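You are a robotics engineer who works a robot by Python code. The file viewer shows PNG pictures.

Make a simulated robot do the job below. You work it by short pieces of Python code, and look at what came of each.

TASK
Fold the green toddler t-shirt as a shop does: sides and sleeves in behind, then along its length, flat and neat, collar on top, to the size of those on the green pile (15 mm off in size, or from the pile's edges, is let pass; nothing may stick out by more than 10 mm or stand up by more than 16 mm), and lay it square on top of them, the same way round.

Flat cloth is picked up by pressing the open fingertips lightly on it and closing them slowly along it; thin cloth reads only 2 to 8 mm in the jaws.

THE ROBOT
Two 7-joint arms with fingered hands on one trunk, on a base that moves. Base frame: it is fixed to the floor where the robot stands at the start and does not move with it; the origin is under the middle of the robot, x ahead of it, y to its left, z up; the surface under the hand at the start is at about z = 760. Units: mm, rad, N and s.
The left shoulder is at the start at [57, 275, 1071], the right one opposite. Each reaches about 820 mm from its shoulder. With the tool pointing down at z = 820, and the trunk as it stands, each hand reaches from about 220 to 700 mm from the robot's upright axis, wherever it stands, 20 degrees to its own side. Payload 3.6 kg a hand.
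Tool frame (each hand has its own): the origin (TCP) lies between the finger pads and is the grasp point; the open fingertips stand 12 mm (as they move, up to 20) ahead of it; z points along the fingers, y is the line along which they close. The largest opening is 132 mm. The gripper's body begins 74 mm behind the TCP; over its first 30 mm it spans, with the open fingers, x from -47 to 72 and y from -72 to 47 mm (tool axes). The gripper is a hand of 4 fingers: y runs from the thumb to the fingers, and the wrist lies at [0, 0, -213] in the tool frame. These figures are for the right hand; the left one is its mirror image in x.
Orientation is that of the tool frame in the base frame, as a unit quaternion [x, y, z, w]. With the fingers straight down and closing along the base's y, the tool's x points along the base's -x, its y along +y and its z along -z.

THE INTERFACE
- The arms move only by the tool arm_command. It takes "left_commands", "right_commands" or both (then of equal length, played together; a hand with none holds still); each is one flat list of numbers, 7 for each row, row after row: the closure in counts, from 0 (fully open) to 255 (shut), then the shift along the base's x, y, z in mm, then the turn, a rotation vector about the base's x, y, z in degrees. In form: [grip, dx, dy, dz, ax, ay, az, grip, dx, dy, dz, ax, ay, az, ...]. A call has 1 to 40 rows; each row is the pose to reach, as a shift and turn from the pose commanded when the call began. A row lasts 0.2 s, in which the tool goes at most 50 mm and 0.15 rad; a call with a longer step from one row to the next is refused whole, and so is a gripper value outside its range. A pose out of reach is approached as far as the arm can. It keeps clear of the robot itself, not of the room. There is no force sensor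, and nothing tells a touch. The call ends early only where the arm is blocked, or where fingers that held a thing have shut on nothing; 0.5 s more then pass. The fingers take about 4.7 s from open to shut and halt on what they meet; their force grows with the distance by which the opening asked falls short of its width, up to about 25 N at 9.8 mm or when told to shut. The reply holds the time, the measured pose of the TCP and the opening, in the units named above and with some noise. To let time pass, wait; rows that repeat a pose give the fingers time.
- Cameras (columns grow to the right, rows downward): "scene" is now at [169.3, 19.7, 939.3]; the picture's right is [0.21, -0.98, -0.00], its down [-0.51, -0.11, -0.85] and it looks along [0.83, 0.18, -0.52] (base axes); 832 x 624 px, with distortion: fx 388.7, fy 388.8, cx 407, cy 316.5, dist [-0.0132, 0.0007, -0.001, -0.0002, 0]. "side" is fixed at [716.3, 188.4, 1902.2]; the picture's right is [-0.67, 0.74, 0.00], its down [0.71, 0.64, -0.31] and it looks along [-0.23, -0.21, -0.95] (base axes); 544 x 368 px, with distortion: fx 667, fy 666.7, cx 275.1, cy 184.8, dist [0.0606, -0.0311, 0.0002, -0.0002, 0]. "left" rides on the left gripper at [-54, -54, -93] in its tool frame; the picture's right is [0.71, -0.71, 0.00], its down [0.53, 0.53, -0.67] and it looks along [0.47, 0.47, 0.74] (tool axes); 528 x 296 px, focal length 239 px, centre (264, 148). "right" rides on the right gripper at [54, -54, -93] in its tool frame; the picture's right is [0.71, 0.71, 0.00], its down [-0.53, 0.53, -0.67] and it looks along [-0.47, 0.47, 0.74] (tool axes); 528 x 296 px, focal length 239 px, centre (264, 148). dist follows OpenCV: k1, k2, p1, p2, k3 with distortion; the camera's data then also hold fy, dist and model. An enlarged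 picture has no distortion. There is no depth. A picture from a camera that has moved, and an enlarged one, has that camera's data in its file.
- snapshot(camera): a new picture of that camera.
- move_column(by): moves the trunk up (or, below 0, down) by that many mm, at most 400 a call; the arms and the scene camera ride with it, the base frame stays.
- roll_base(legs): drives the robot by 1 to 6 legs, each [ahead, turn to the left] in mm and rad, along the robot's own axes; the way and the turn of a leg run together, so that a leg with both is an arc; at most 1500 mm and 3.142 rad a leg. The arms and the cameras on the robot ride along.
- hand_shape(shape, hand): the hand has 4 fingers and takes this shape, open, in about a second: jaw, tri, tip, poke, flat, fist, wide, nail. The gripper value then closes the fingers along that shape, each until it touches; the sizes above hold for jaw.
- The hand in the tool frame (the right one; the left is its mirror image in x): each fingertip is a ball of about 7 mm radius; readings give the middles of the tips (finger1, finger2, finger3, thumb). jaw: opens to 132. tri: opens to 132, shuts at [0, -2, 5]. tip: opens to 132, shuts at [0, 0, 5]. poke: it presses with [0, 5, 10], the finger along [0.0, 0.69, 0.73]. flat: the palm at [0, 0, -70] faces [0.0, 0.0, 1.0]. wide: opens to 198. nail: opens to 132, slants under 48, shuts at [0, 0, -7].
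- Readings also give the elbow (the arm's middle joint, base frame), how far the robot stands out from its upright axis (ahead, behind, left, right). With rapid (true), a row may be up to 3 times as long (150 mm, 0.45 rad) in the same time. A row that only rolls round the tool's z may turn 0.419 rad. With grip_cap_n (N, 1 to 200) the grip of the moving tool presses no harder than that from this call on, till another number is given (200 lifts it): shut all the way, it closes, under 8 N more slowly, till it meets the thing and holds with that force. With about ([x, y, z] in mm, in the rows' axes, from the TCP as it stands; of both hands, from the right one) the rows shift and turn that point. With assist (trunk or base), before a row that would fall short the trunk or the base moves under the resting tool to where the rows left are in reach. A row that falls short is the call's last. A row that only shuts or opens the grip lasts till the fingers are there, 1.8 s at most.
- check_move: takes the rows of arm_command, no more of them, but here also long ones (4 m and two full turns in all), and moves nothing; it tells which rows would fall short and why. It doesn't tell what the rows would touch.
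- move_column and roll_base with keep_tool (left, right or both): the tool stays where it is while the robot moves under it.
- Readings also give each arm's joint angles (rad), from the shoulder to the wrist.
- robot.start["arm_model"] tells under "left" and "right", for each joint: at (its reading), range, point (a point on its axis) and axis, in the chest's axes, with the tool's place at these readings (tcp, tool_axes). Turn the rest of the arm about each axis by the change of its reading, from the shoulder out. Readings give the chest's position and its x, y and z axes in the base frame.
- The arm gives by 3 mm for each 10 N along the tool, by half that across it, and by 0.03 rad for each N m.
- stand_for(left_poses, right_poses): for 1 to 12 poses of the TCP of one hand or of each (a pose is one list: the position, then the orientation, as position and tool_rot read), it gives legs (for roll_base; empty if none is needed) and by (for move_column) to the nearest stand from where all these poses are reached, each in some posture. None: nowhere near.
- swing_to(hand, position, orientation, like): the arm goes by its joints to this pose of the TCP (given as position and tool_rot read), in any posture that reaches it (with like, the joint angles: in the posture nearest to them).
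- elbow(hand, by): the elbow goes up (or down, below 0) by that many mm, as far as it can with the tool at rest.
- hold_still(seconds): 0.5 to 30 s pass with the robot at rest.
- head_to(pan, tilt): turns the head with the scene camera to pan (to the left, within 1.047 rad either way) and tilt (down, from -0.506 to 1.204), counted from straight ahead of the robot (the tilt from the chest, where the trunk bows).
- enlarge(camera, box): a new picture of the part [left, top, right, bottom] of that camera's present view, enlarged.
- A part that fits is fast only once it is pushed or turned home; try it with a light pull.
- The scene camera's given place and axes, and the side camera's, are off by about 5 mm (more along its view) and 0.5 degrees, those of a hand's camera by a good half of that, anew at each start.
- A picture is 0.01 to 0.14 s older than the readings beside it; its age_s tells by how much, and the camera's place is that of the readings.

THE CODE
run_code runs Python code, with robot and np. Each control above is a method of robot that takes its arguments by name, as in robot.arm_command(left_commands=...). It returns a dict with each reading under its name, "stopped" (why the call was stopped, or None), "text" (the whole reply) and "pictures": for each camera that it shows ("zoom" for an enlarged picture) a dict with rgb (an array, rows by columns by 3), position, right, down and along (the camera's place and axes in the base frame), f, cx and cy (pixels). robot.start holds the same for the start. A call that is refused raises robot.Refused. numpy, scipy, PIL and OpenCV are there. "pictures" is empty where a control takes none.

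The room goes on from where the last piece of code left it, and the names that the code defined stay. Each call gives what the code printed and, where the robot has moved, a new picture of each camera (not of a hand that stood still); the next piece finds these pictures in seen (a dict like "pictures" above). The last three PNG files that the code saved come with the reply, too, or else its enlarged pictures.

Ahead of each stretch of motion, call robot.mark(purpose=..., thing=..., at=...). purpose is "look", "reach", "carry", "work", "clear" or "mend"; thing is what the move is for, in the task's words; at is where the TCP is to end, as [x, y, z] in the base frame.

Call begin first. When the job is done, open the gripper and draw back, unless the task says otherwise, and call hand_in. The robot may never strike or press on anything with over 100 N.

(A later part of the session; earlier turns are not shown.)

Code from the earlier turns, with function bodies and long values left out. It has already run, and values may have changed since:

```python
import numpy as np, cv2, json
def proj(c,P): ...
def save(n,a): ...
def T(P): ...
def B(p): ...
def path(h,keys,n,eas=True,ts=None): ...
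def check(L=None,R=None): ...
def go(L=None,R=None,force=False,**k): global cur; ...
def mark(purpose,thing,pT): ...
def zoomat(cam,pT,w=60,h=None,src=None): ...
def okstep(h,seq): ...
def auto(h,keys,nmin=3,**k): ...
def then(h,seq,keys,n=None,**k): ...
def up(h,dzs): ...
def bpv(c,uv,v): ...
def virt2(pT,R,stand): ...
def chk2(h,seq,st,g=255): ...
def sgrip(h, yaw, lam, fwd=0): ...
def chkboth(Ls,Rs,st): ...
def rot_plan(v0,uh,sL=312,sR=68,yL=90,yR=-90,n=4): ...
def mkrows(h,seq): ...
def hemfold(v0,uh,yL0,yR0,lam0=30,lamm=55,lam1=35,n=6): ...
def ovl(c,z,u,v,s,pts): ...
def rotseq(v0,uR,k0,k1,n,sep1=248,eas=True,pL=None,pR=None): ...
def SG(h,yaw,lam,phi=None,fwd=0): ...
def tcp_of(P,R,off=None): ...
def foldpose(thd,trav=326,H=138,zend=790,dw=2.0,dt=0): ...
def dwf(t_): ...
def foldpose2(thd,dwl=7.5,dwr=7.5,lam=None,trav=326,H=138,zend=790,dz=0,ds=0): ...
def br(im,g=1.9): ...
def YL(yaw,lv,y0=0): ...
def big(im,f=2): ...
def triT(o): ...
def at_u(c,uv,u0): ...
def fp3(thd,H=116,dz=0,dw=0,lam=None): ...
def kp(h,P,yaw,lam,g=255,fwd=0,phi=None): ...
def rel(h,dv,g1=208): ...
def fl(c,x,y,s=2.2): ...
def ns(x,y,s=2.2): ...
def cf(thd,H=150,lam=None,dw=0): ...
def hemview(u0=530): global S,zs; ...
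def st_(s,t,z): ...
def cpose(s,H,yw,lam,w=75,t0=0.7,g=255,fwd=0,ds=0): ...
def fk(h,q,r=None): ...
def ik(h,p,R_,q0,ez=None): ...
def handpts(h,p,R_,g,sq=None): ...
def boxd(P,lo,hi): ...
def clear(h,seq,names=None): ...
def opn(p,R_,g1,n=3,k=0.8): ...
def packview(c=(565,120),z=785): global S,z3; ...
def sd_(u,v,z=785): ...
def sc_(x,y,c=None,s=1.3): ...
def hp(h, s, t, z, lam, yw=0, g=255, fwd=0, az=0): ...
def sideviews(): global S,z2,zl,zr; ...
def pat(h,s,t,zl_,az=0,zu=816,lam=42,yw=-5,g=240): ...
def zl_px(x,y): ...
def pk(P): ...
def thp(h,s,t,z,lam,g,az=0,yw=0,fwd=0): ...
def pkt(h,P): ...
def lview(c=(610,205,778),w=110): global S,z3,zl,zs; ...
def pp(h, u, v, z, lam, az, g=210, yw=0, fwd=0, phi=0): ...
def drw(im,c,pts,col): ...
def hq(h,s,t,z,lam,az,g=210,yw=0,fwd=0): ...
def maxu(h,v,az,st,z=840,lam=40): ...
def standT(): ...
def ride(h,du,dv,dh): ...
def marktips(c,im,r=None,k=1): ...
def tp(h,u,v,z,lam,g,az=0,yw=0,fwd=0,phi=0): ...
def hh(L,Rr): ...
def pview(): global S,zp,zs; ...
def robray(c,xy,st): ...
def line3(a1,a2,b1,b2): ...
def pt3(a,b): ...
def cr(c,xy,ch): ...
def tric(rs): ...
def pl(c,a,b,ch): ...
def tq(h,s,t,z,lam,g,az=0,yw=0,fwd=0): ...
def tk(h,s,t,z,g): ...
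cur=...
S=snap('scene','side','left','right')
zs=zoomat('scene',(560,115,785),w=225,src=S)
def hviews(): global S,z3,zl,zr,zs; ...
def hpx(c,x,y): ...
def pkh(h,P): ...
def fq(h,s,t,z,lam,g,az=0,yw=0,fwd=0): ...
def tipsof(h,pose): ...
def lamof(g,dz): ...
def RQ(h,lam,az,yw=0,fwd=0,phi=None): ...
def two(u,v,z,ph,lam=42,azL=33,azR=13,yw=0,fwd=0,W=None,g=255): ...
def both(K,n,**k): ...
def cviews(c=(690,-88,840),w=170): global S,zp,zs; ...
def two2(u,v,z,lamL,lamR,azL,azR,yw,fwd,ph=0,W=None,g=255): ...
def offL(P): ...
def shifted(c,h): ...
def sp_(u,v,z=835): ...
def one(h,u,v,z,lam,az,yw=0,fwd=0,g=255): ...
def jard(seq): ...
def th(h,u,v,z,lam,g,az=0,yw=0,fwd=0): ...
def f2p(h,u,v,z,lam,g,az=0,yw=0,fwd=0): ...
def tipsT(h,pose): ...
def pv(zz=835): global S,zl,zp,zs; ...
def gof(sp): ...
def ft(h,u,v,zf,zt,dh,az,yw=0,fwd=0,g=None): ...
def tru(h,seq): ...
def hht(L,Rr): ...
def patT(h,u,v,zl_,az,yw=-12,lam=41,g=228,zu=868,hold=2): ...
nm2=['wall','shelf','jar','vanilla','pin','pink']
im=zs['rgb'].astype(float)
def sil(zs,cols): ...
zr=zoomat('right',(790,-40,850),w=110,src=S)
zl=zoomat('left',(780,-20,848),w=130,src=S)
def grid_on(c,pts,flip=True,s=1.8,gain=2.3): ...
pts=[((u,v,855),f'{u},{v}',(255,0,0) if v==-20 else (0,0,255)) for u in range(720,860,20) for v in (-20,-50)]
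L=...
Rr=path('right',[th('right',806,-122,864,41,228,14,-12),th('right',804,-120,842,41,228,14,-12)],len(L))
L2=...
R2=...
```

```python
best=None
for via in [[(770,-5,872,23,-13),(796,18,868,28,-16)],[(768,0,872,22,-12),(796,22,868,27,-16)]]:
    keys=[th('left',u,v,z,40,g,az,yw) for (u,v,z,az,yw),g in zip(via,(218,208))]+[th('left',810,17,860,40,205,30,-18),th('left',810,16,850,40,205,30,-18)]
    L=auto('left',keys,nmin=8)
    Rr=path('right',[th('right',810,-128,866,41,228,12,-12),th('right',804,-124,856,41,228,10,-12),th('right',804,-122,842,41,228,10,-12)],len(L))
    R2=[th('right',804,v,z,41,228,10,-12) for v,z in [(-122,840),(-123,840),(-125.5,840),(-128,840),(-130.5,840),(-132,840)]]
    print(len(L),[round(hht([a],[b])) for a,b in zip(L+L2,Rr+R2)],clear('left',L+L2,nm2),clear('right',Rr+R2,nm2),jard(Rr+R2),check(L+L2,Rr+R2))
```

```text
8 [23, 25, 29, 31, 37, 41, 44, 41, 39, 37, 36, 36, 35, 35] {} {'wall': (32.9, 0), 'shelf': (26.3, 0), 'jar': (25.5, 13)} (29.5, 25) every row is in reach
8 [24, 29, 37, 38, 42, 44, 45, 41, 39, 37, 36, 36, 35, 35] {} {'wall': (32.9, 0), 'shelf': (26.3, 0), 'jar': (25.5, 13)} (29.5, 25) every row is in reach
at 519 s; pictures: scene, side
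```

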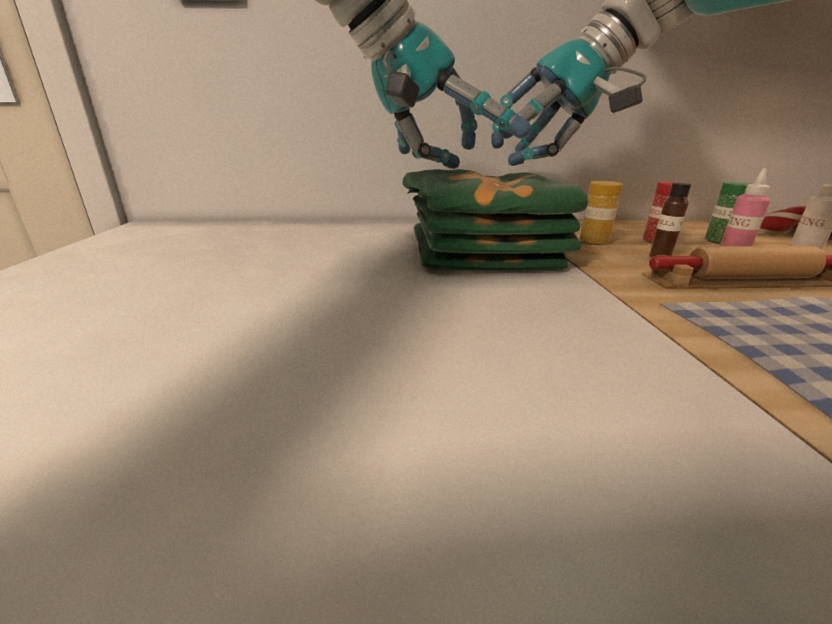

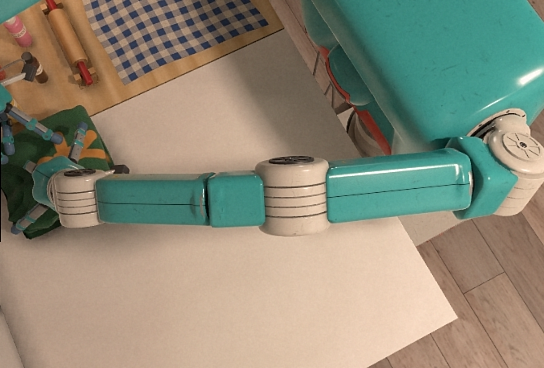

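```python
mark('reach','green toddler t-shirt',L[-1][0])
r=go(L,Rr)
pv(840)
```

```text
stopped: None t 521.6
left tcp [822.67   1.24 865.6 ] err [0.55 0.28 0.1 ] rot err 0.003 gap 25.0 
   f2 [836.49  -9.92 873.41] th [811.98   7.62 849.27] tool [0.1, 18.8, 4.8] [0.4, -19.8, 5.4] 
   q [1.953, 0.216, -2.243, 0.515, -0.075, 0.805, 2.649] elbow [ 485.33  230.88 1066.8 ]
right tcp [ 809.21 -117.4   853.9 ] err [ 0.76  0.85 -0.3 ] rot err 0.003 gap 13.7 
   f2 [ 814.19 -104.91  859.37] th [ 805.86 -123.74  841.74] tool [-0.2, 13.8, 4.5] [-0.4, -13.3, 4.7] 
   q [1.602, 0.593, -1.262, 0.511, 2.251, -1.311, -1.051] elbow [ 501.54 -300.29 1015.9 ]
at 522 s; pictures: scene, right, left, side, c.png, b.png, a.png
```

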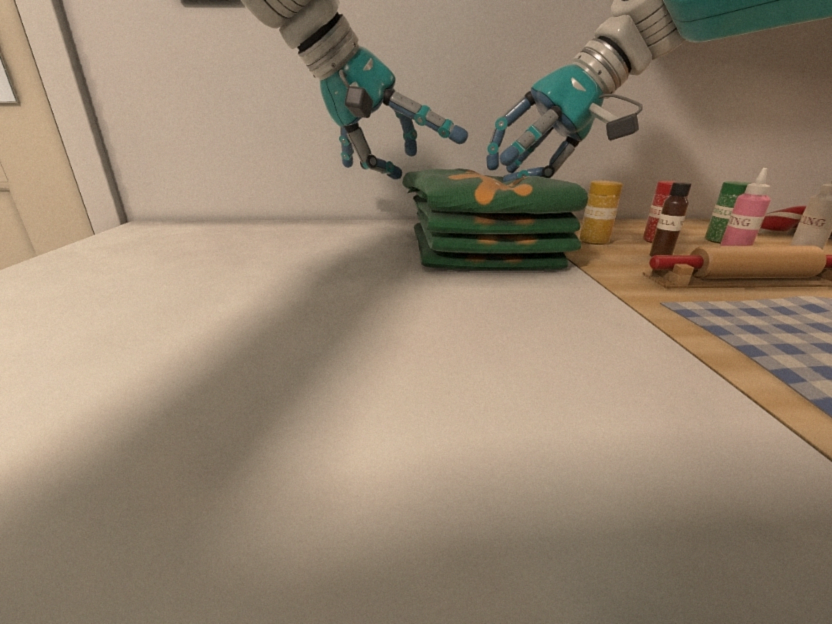

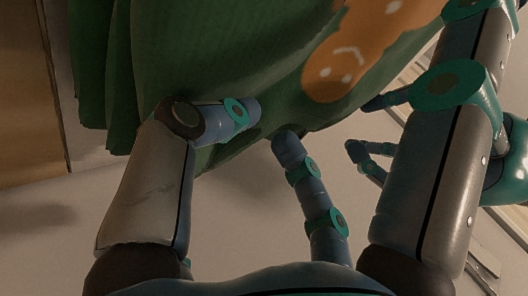

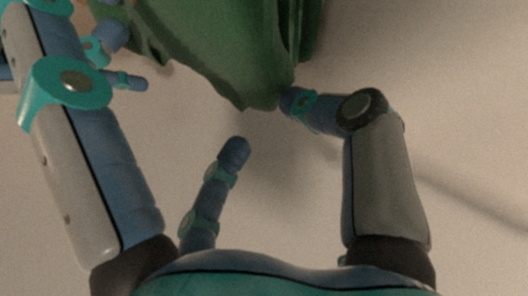

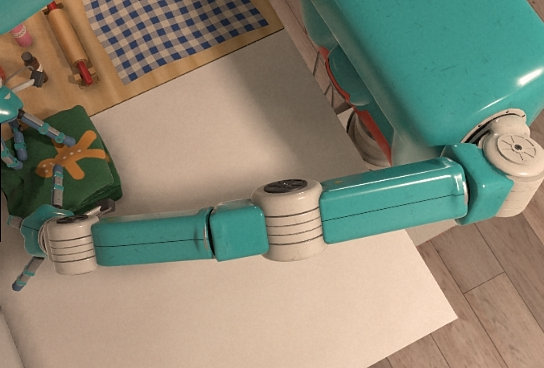

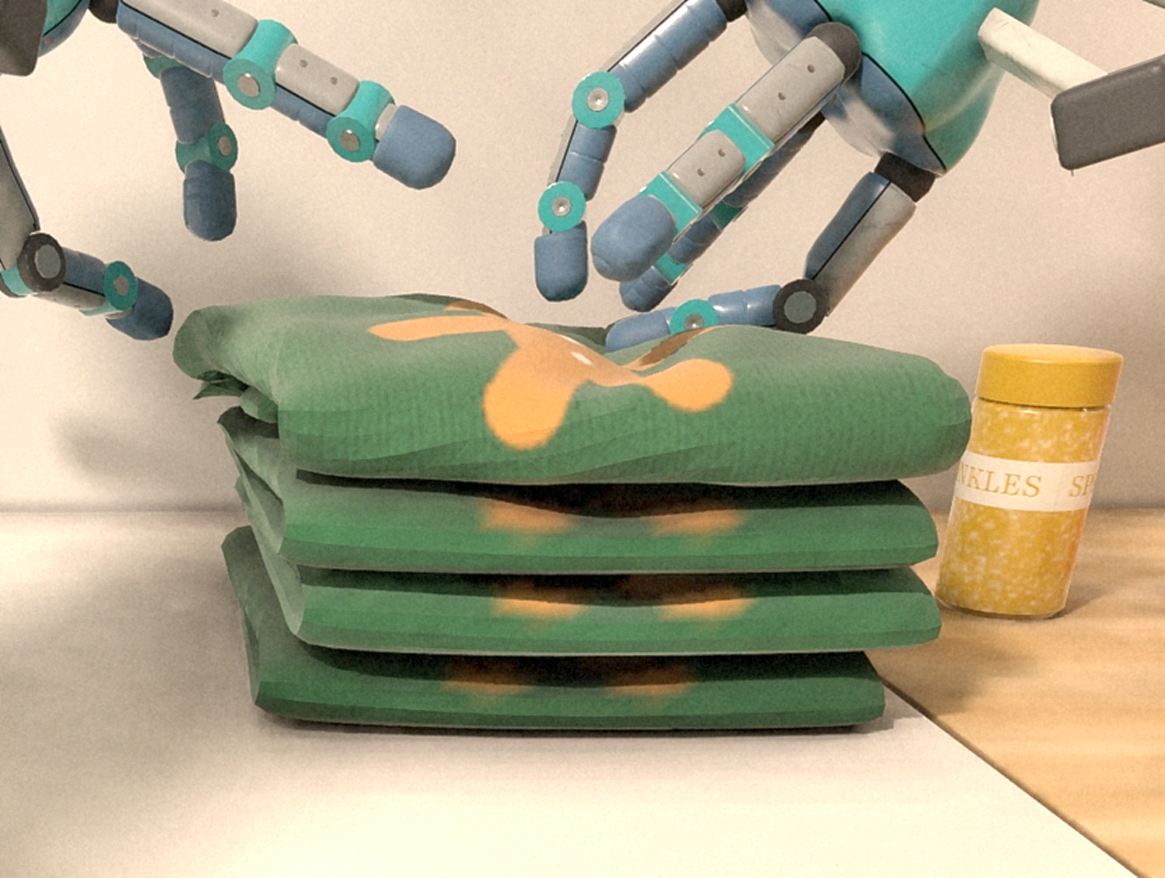

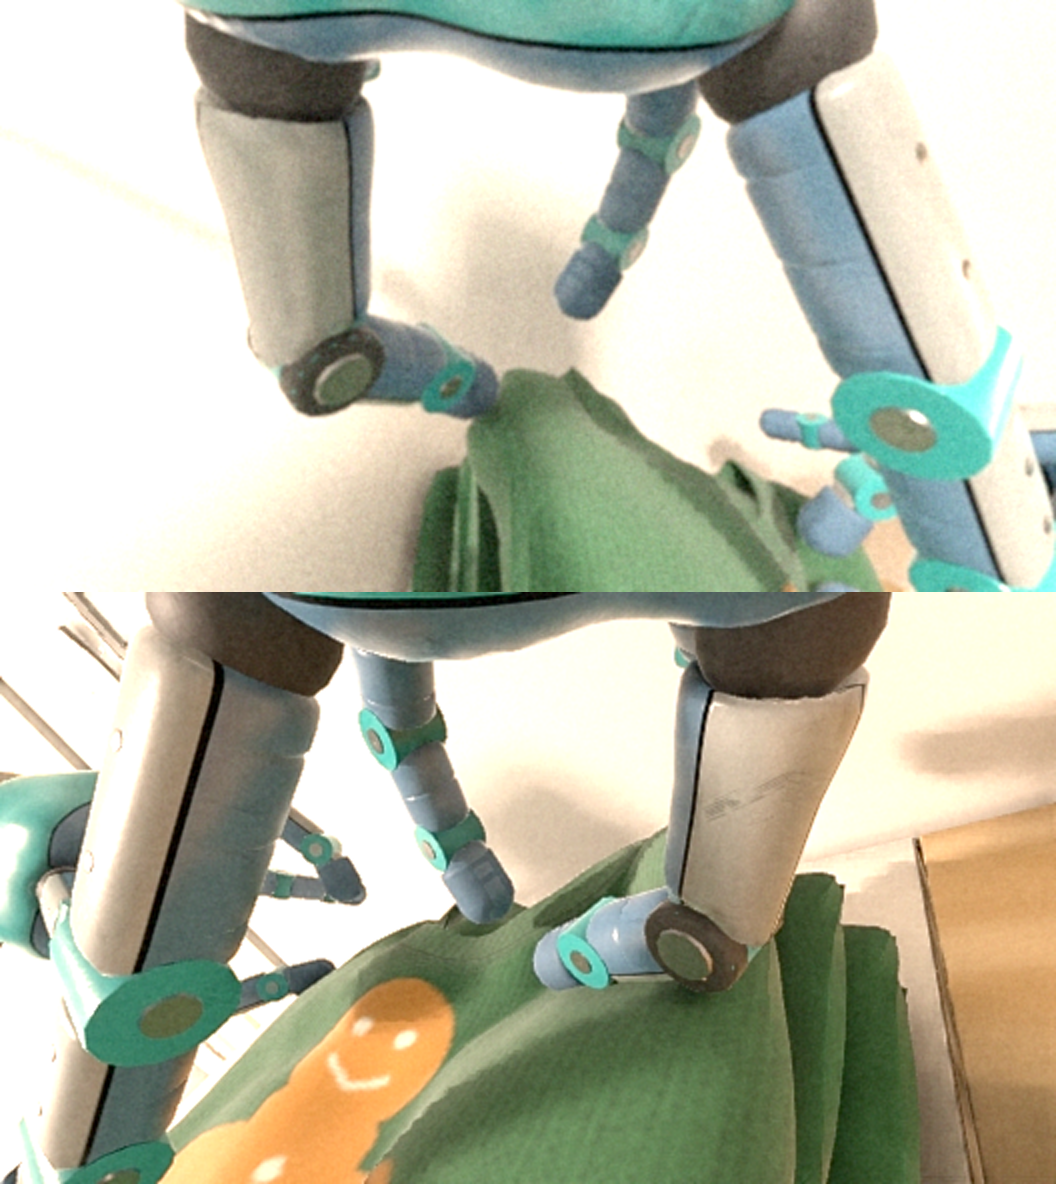

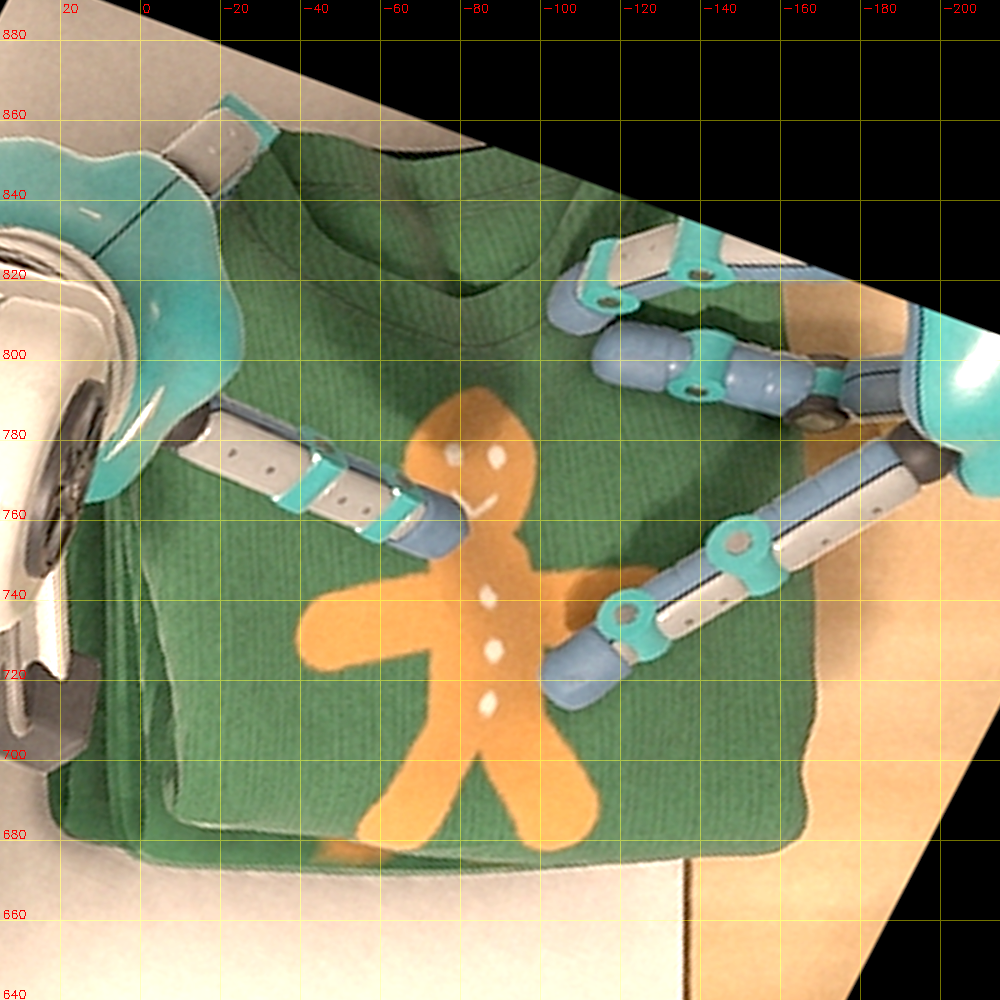

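```python
L2=[th('left',810,v,z,40,g,30,-18) for v,z,g in [(15,844,208),(12,839,213),(9,835,219),(6,833,225),(3,832,230),(1,832,232)]]
R2=[th('right',804,v,z,41,228,10,-12) for v,z in [(-122,840),(-124,839),(-126.5,839),(-129,839),(-131.5,839),(-133,839)]]
mark('work','green toddler t-shirt',L2[-1][0])
r=go(L2,R2)
pv(840)
```

```text
stopped: None t 523.3
left tcp [818.49 -10.84 843.1 ] err [ 0.87 -0.02 -0.13] rot err 0.003 gap 14.8 
   f2 [821.93 -14.21 846.11] th [813.56  -8.66 836.36] tool [-0.6, 5.6, 0.7] [-0.5, -8.3, 2.3] 
   q [1.925, 0.185, -2.243, 0.515, -0.08, 0.761, 2.655] elbow [ 485.49  223.49 1054.9 ]
right tcp [ 809.27 -128.57  851.2 ] err [ 0.82  0.69 -0.  ] rot err 0.003 gap 12.9 
   f2 [ 814.25 -116.08  856.67] th [ 805.91 -134.9   839.04] tool [-0.2, 13.8, 4.5] [-0.4, -13.3, 4.7] 
   q [1.59, 0.607, -1.253, 0.506, 2.248, -1.323, -1.07] elbow [ 499.94 -304.93 1014.  ]
at 523 s; pictures: scene, right, left, side, c.png, b.png, a.png
```

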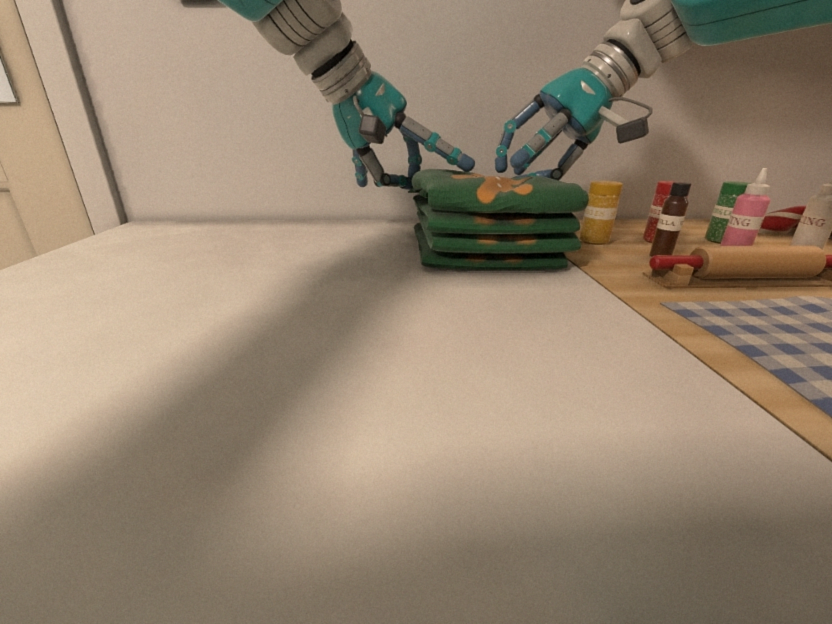

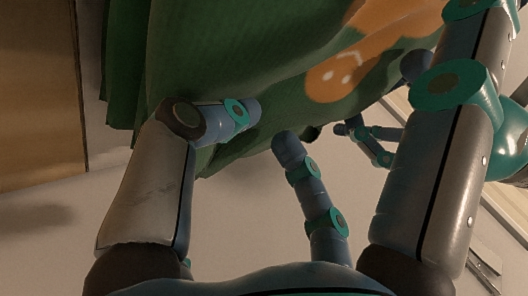

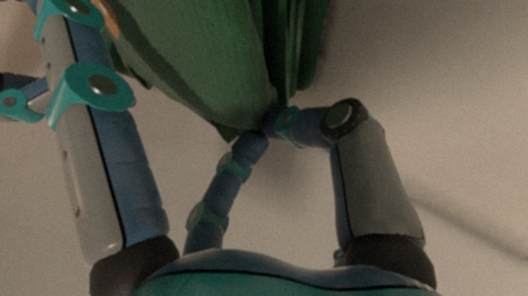

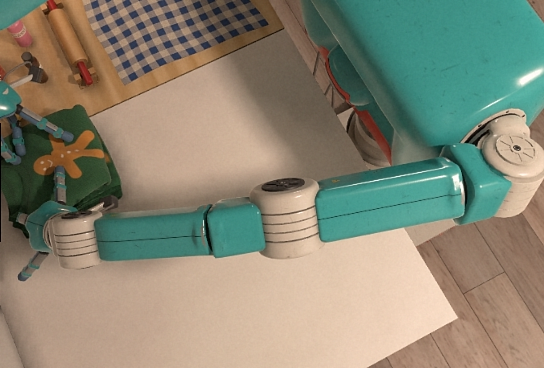

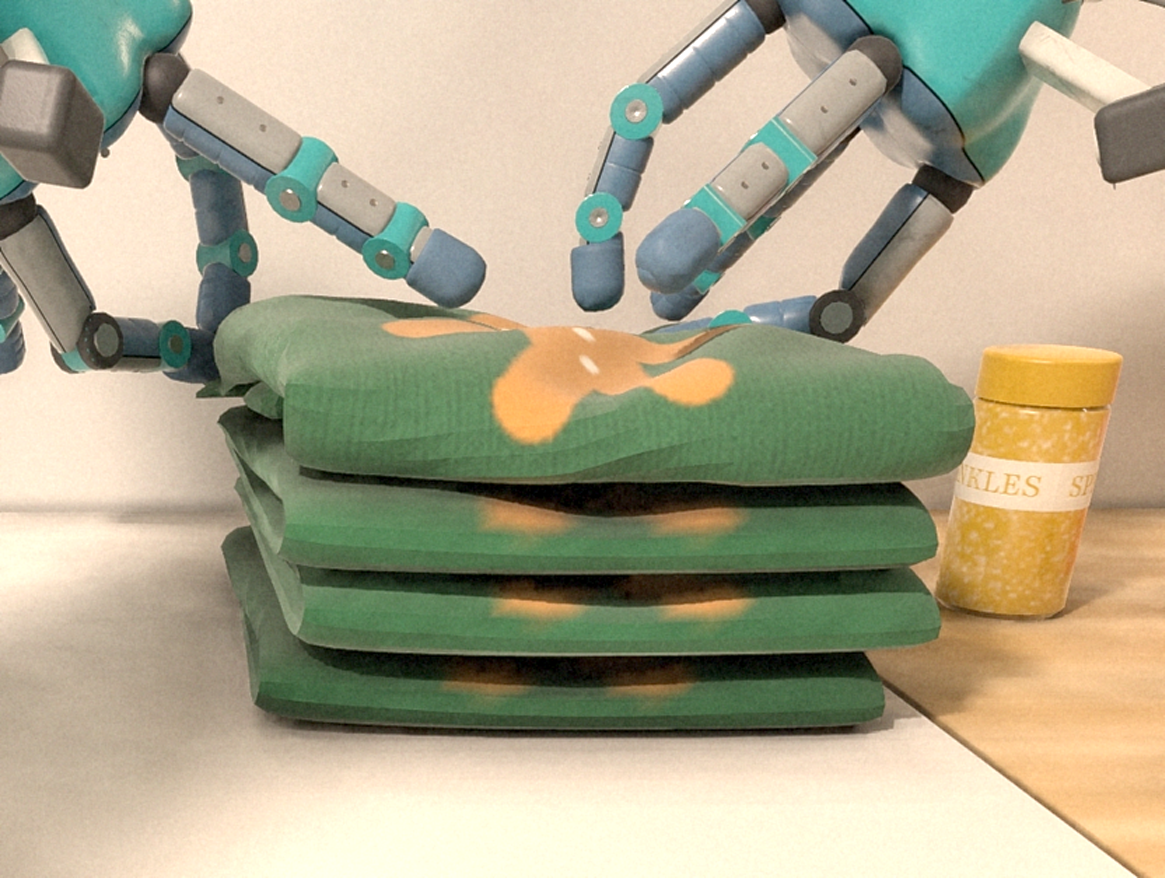

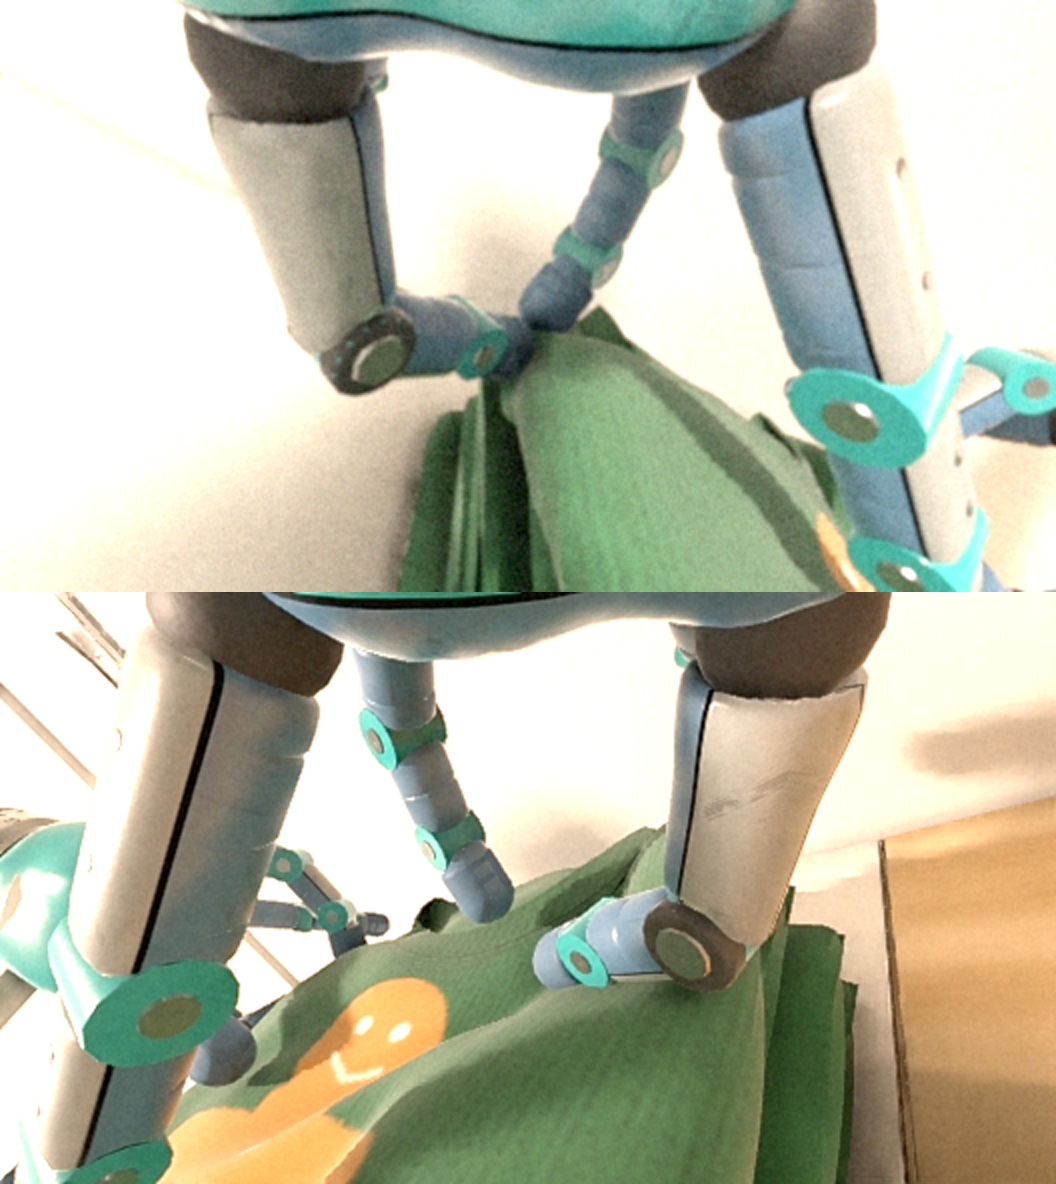

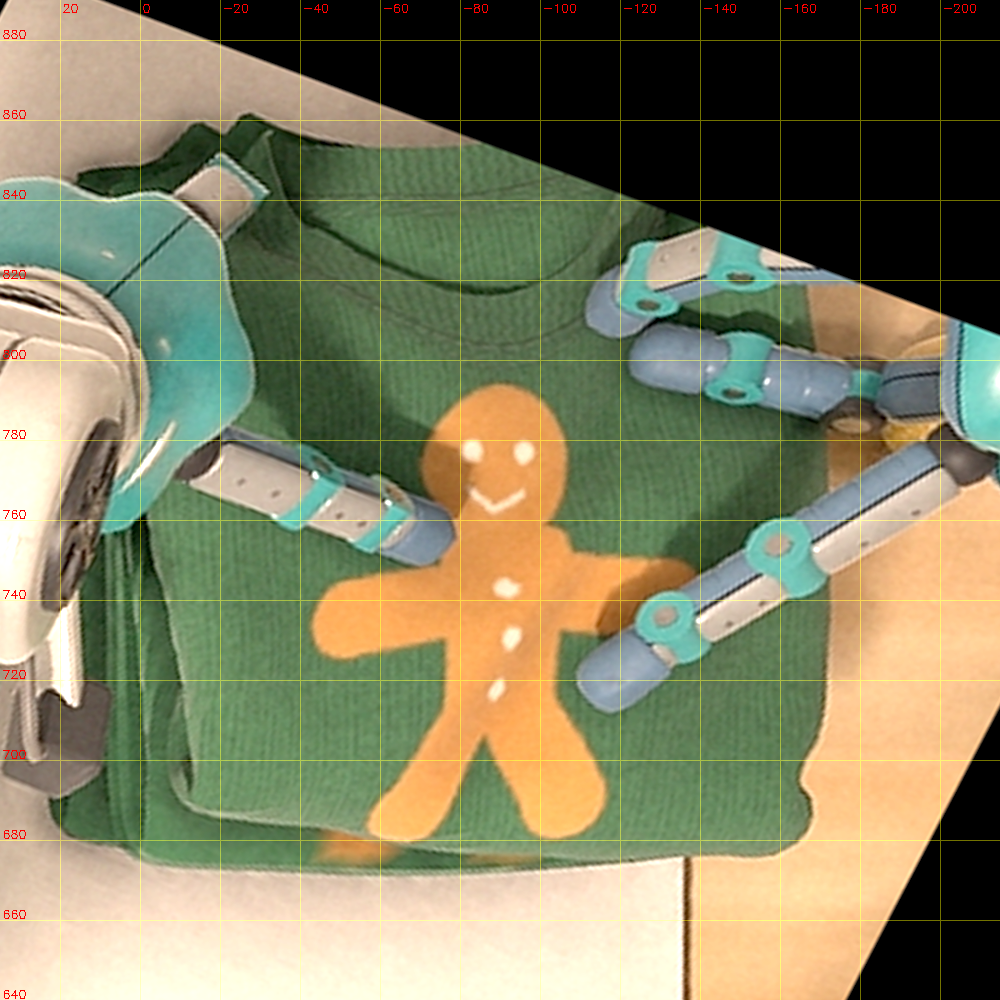

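```python
z1=zoomat('scene',(815,0,830),w=45,src=S)
z2=zoomat('left',(815,-2,828),w=70,src=S)
save('a.png',big(br(z1['rgb'],2.2),1.3)); save('b.png',big(br(np.ascontiguousarray(z2['rgb'][::-1,::-1]),2.6),2))
print({k:np.round(T(v),1).tolist() for k,v in cur['left']['fingertips'].items()} if 'left' in cur and 'fingertips' in cur['left'] else cur.keys())
```

```text
dict_keys(['stopped', 'text', 'time', 'left_position', 'left_tool_rot', 'left_finger_gap', 'left_shape', 'left_fingertips', 'left_joint angles', 'left_elbow', 'right_position', 'right_tool_rot', 'right_finger_gap', 'right_shape', 'right_fingertips', 'right_joint angles', 'right_elbow', "left joints allow a turn about the tool's z of", "right joints allow a turn about the tool's z of", 'trunk travel left (down, up)', 'robot x, y, heading', 'stands out', 'chest position', 'chest axes', 'head pan, tilt', 'pictures'])
at 523 s; pictures: a.png, b.png
```

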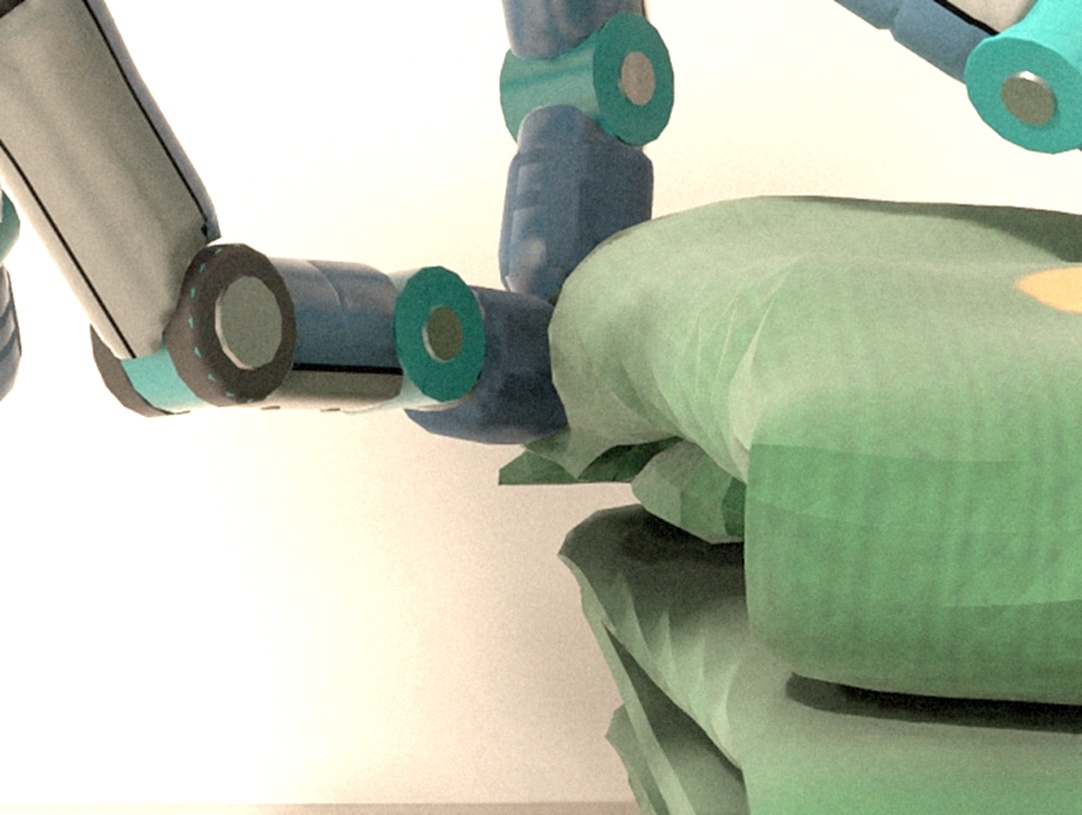

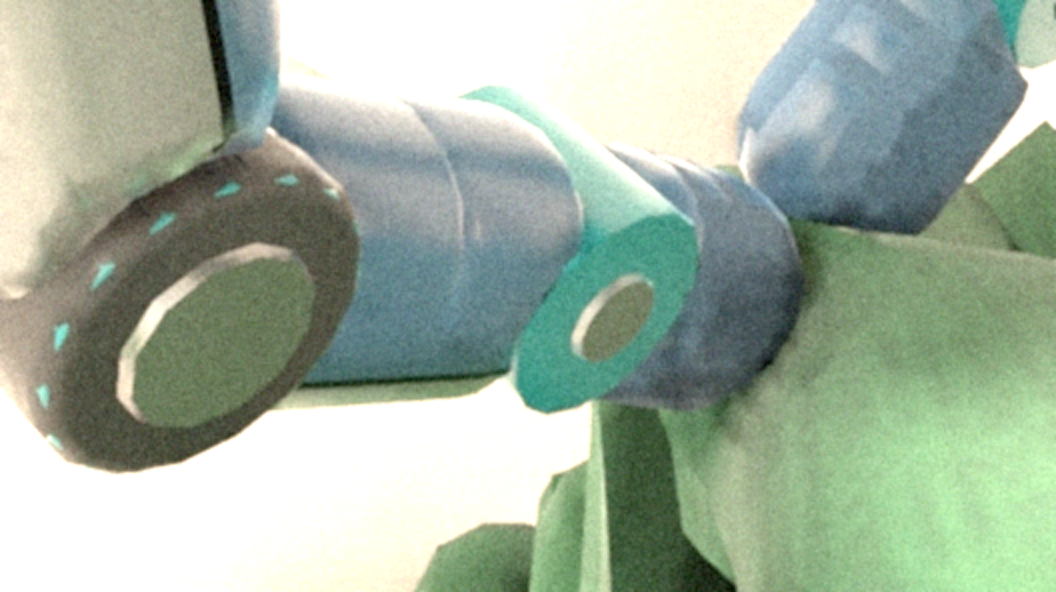

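```python
for nm,(x,y),u_ in [('thumb top',(500,288),810),('thumb bottom',(500,443),810),('f2 left',(501,240),820),('f2 right',(653,190),820),('hem lo',(500,483),822),('hem hi',(525,452),822),('pile corner',(559,553),845),('lip',(549,340),795),('crest',(780,196),770)]:
    print(nm,np.round(at_u(z1,(x/1.3,y/1.3),u_),1))
print(cur['left_fingertips'])
print({k:np.round(T(v),1) for k,v in cur['left_fingertips'].items()} if isinstance(cur['left_fingertips'],dict) else np.round([T(v) for v in np.reshape(cur['left_fingertips'],(-1,3))],1))
```

```text
thumb top [810.    5.1 843.6]
thumb bottom [810.    5.1 828.1]
f2 left [820.    4.7 847.4]
f2 right [820.  -11.4 852.3]
hem lo [822.    4.7 822.3]
hem hi [822.    2.  825.5]
pile corner [845.   -2.9 811.3]
lip [795.    0.7 840.2]
crest [770.  -20.1 856. ]
[[-88.6, 0.1, -2.8], [-0.6, 5.6, 0.7], [89.2, 0.4, -4.4], [-0.5, -8.3, 2.3]]
[[-83.2 -30.5  -2.8]
 [ -2.5   5.    0.7]
 [ 83.6  31.2  -4.4]
 [  2.4  -8.    2.3]]
at 523 s; pictures: none, as the robot has not moved
```

```python
L=[th('left',u,v,z,40,g,30,-18) for u,v,z,g in [(810,-1,832,232),(810,2,832,222),(812,9,831,213),(816,15,829,206),(819,15,827,203),(820,11,827,203),(820,7,827,203),(820,4,827,203),(820,3,827,203)]]
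Rr=[th('right',804,v,839,41,228,10,-12) for v in [-135,-136,-136,-136,-136,-136,-136,-136,-136]]
print(hht(L,Rr),clear('left',L,nm2),clear('right',Rr,nm2),jard(Rr),check(L,Rr),tipsT('left',L[-1]))
mark('work','green toddler t-shirt',L[-1][0])
r=go(L,Rr)
pv(840)
z1=zoomat('scene',(815,0,830),w=45,src=S)
save('b.png',big(br(z1['rgb'],2.2),1.3))
```

```text
34.9435469258038 {} {'jar': (21.5, 1)} (25.6, 25) left hand would fall short: row 6, 7, 8, 9 (row 6: the arm is stretched; short by 5.0 mm and 0.0 rad; the last pose is in reach with the trunk moved by -50.0 mm; with assist the robot looks for a place from which the rows are in reach) [[845.0, -15.0, 851.0], [820.0, 3.0, 827.0], [894.0, 67.0, 830.0], [763.0, -65.0, 868.0]]
NOT MOVED: left hand would fall short: row 6, 7, 8, 9 (row 6: the arm is stretched; short by 5.0 mm and 0.0 rad; the last pose is in reach with the trunk moved by -50.0 mm; with assist the robot looks for a place from which the rows are in reach)
at 523 s; pictures: scene, side, c.png, a.png, b.png
```

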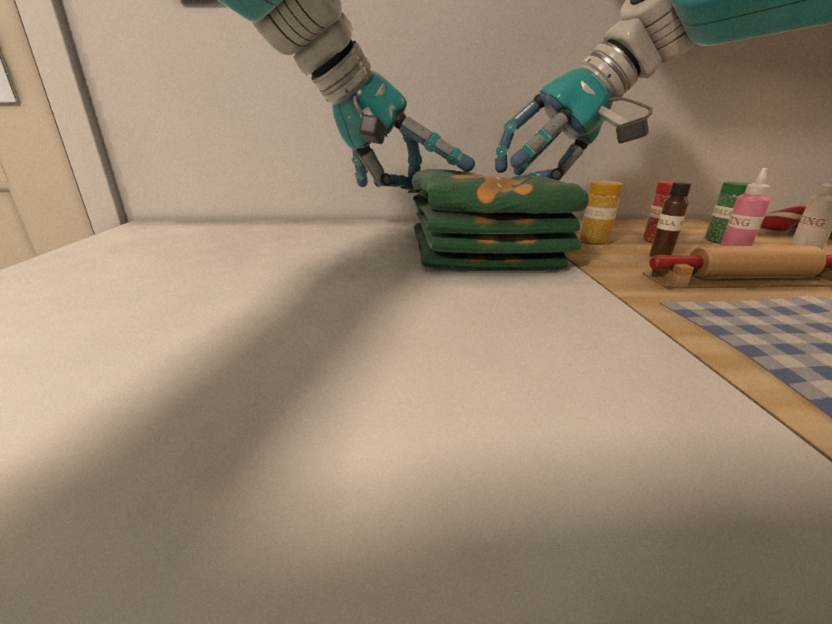

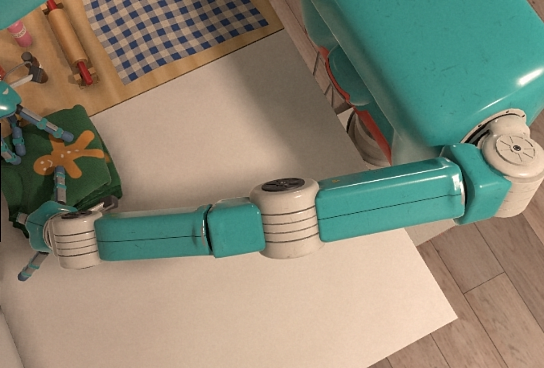

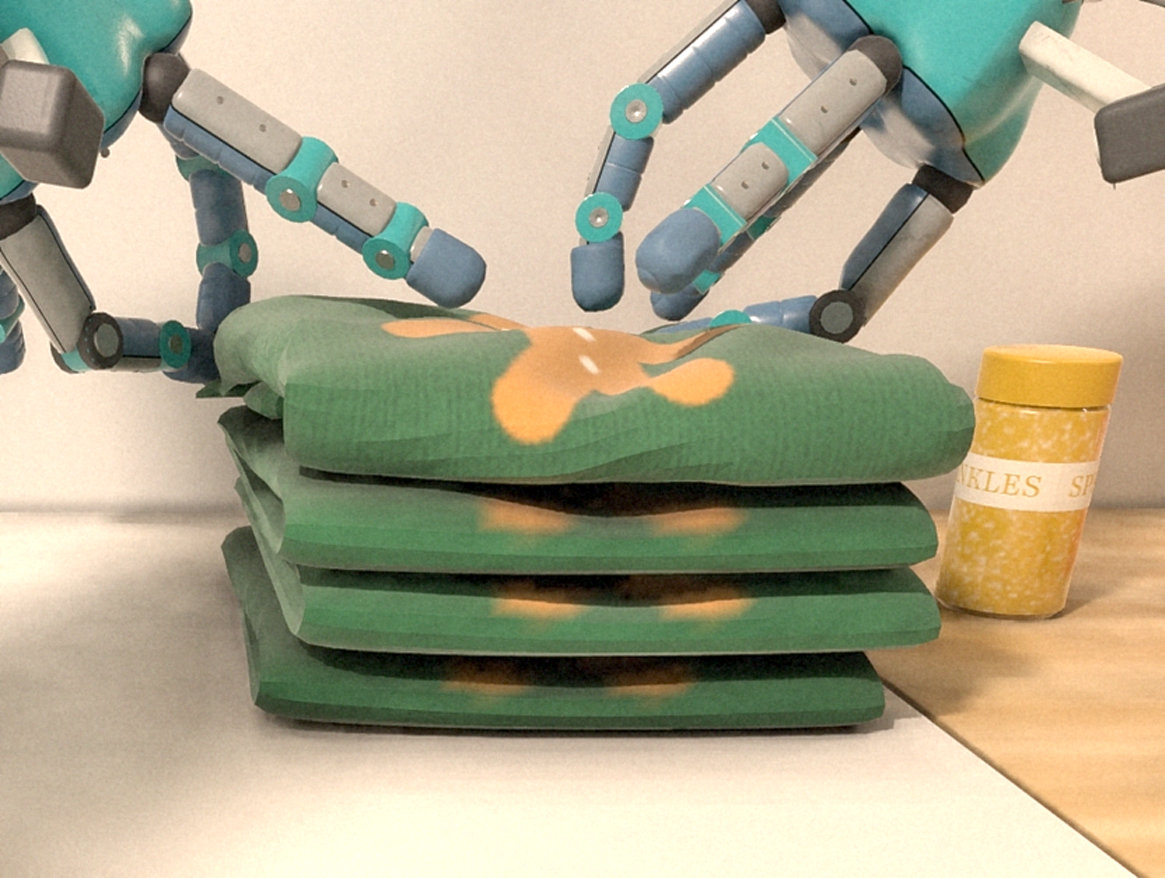

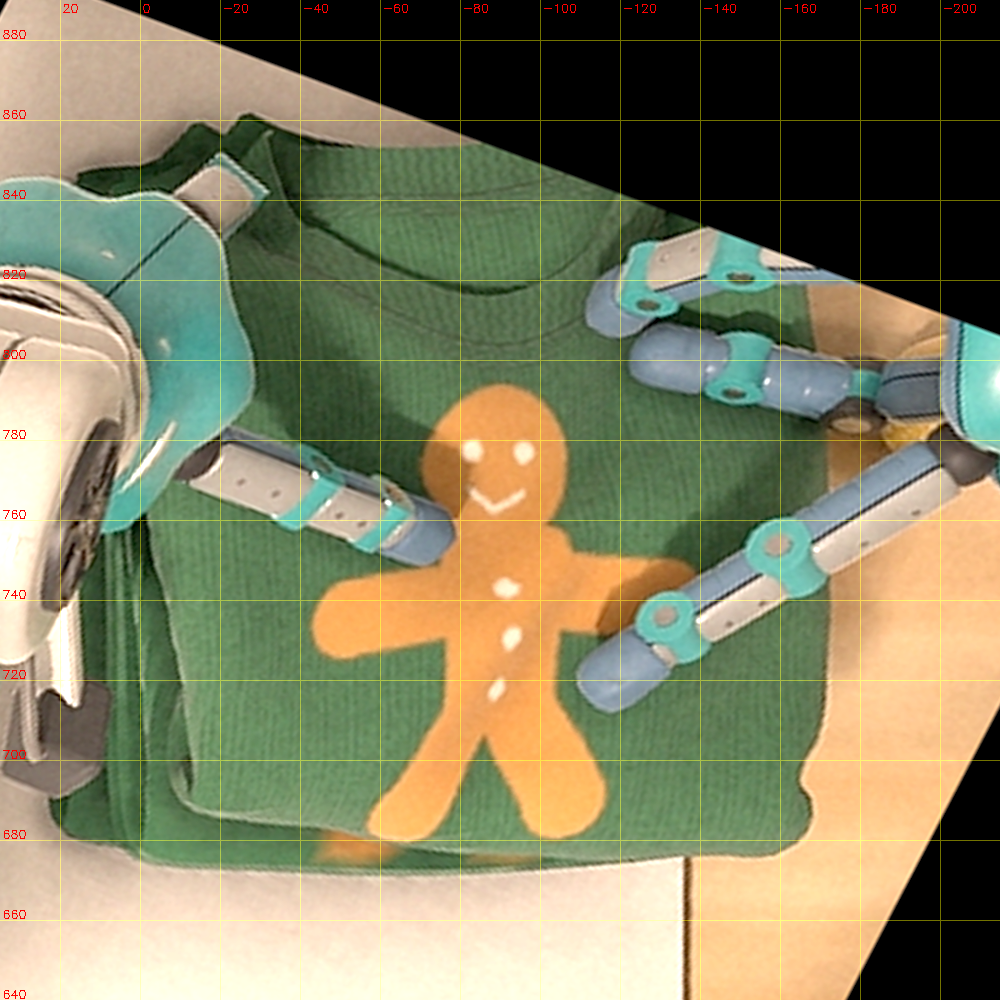

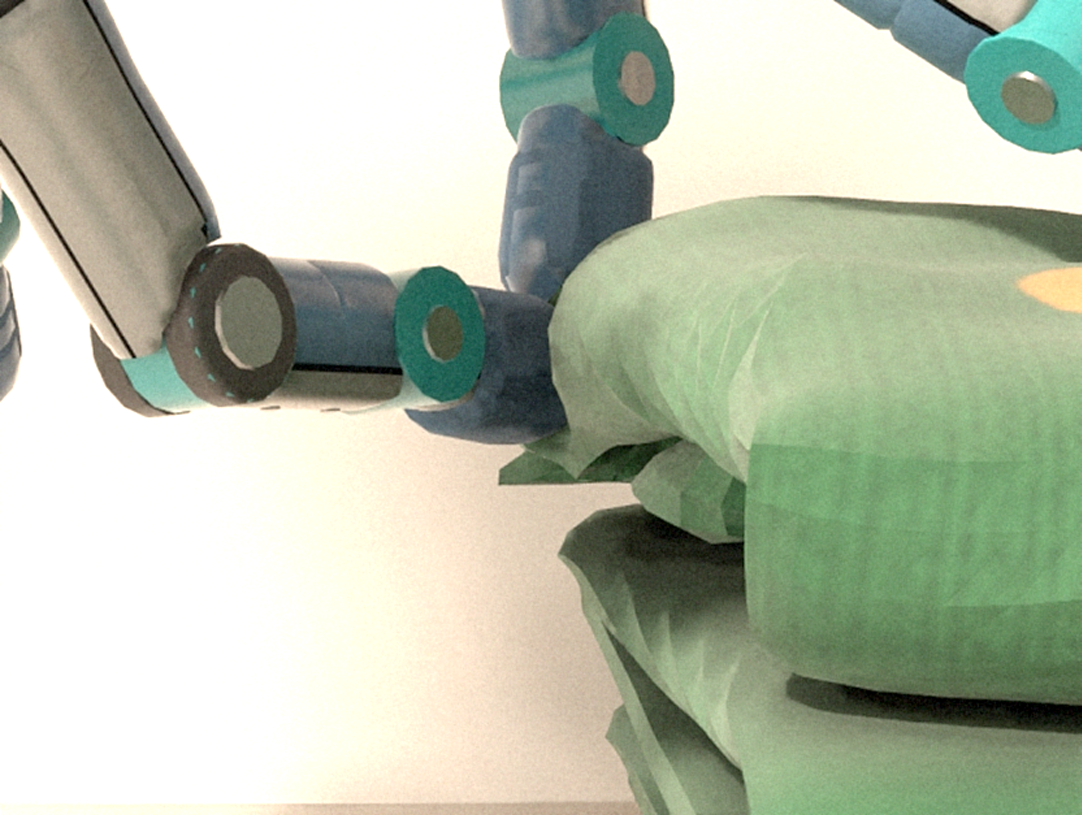

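```python
for azE,uE in [(34,820),(37,820),(37,817),(40,820)]:
    L=[th('left',u,v,z,40,g,30+(azE-30)*a,-18) for u,v,z,g,a in [(810,-1,832,232,0),(810,2,832,222,0.1),(812,9,831,213,0.45),(uE-4,15,829,206,0.8),(uE-1,15,827.5,203,1),(uE,11,827.5,203,1),(uE,7,827.5,203,1),(uE,4,827.5,203,1),(uE,2.5,827.5,203,1)]]
    c_=check(L,Rr); print(azE,uE,round(hht(L,Rr)),clear('left',L,nm2),c_[:60],tipsT('left',L[-1]),okstep('left',L))
    if c_.startswith('every'): break
```

```text
34 820 35 {} every row is in reach [[846.0, -14.0, 851.0], [820.0, 2.0, 828.0], [889.0, 72.0, 831.0], [768.0, -70.0, 868.0]] True
at 523 s; pictures: scene, side
```

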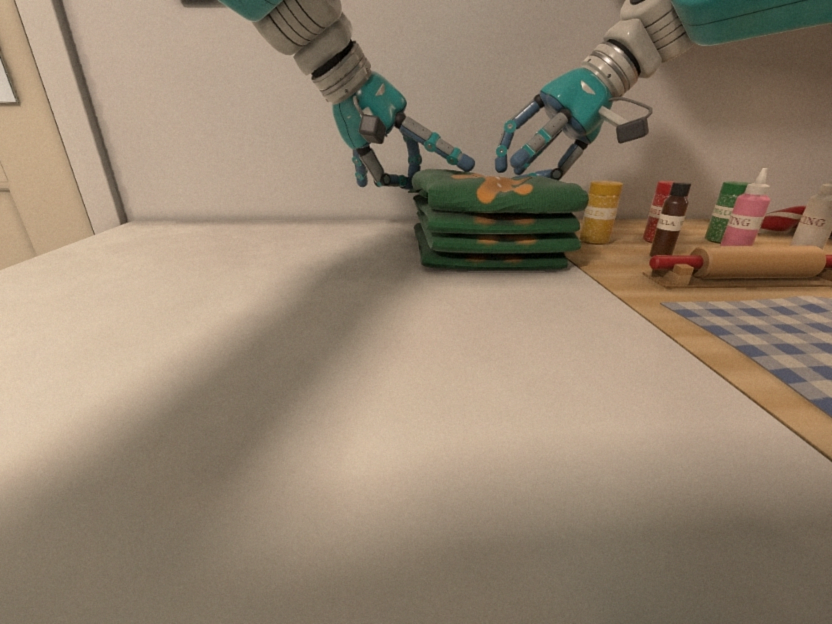

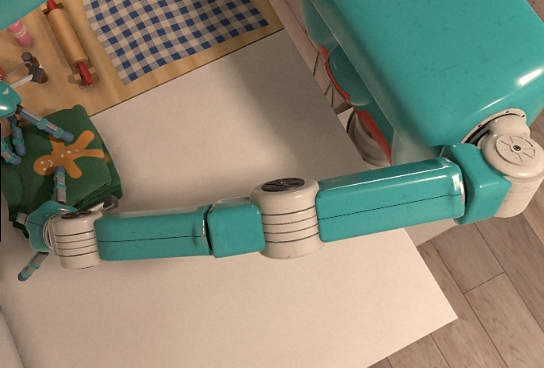

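```python
mark('work','green toddler t-shirt',L[-1][0])
r=go(L,Rr)
pv(840)
z1=zoomat('scene',(815,0,830),w=45,src=S)
save('b.png',big(br(z1['rgb'],2.2),1.3))
```

```text
stopped: None t 525.8
left tcp [831.69 -11.1  843.1 ] err [-1.17  0.89 -0.22] rot err 0.006 gap 26.9 
   f2 [846.61 -21.8  851.12] th [819.91  -5.16 827.07] tool [-0.1, 19.4, 5.0] [0.2, -20.2, 4.8] 
   q [1.852, 0.096, -2.192, 0.274, -0.183, 0.862, 2.738] elbow [ 482.07  204.11 1023.  ]
right tcp [ 809.01 -131.33  851.  ] err [ 0.56  0.93 -0.2 ] rot err 0.003 gap 13.7 
   f2 [ 813.98 -118.84  856.47] th [ 805.56 -137.87  838.65] tool [-0.2, 13.8, 4.5] [-0.4, -13.6, 4.7] 
   q [1.588, 0.614, -1.25, 0.511, 2.246, -1.325, -1.07] elbow [ 499.88 -307.08 1012.9 ]
at 526 s; pictures: scene, left, side, c.png, a.png, b.png
```

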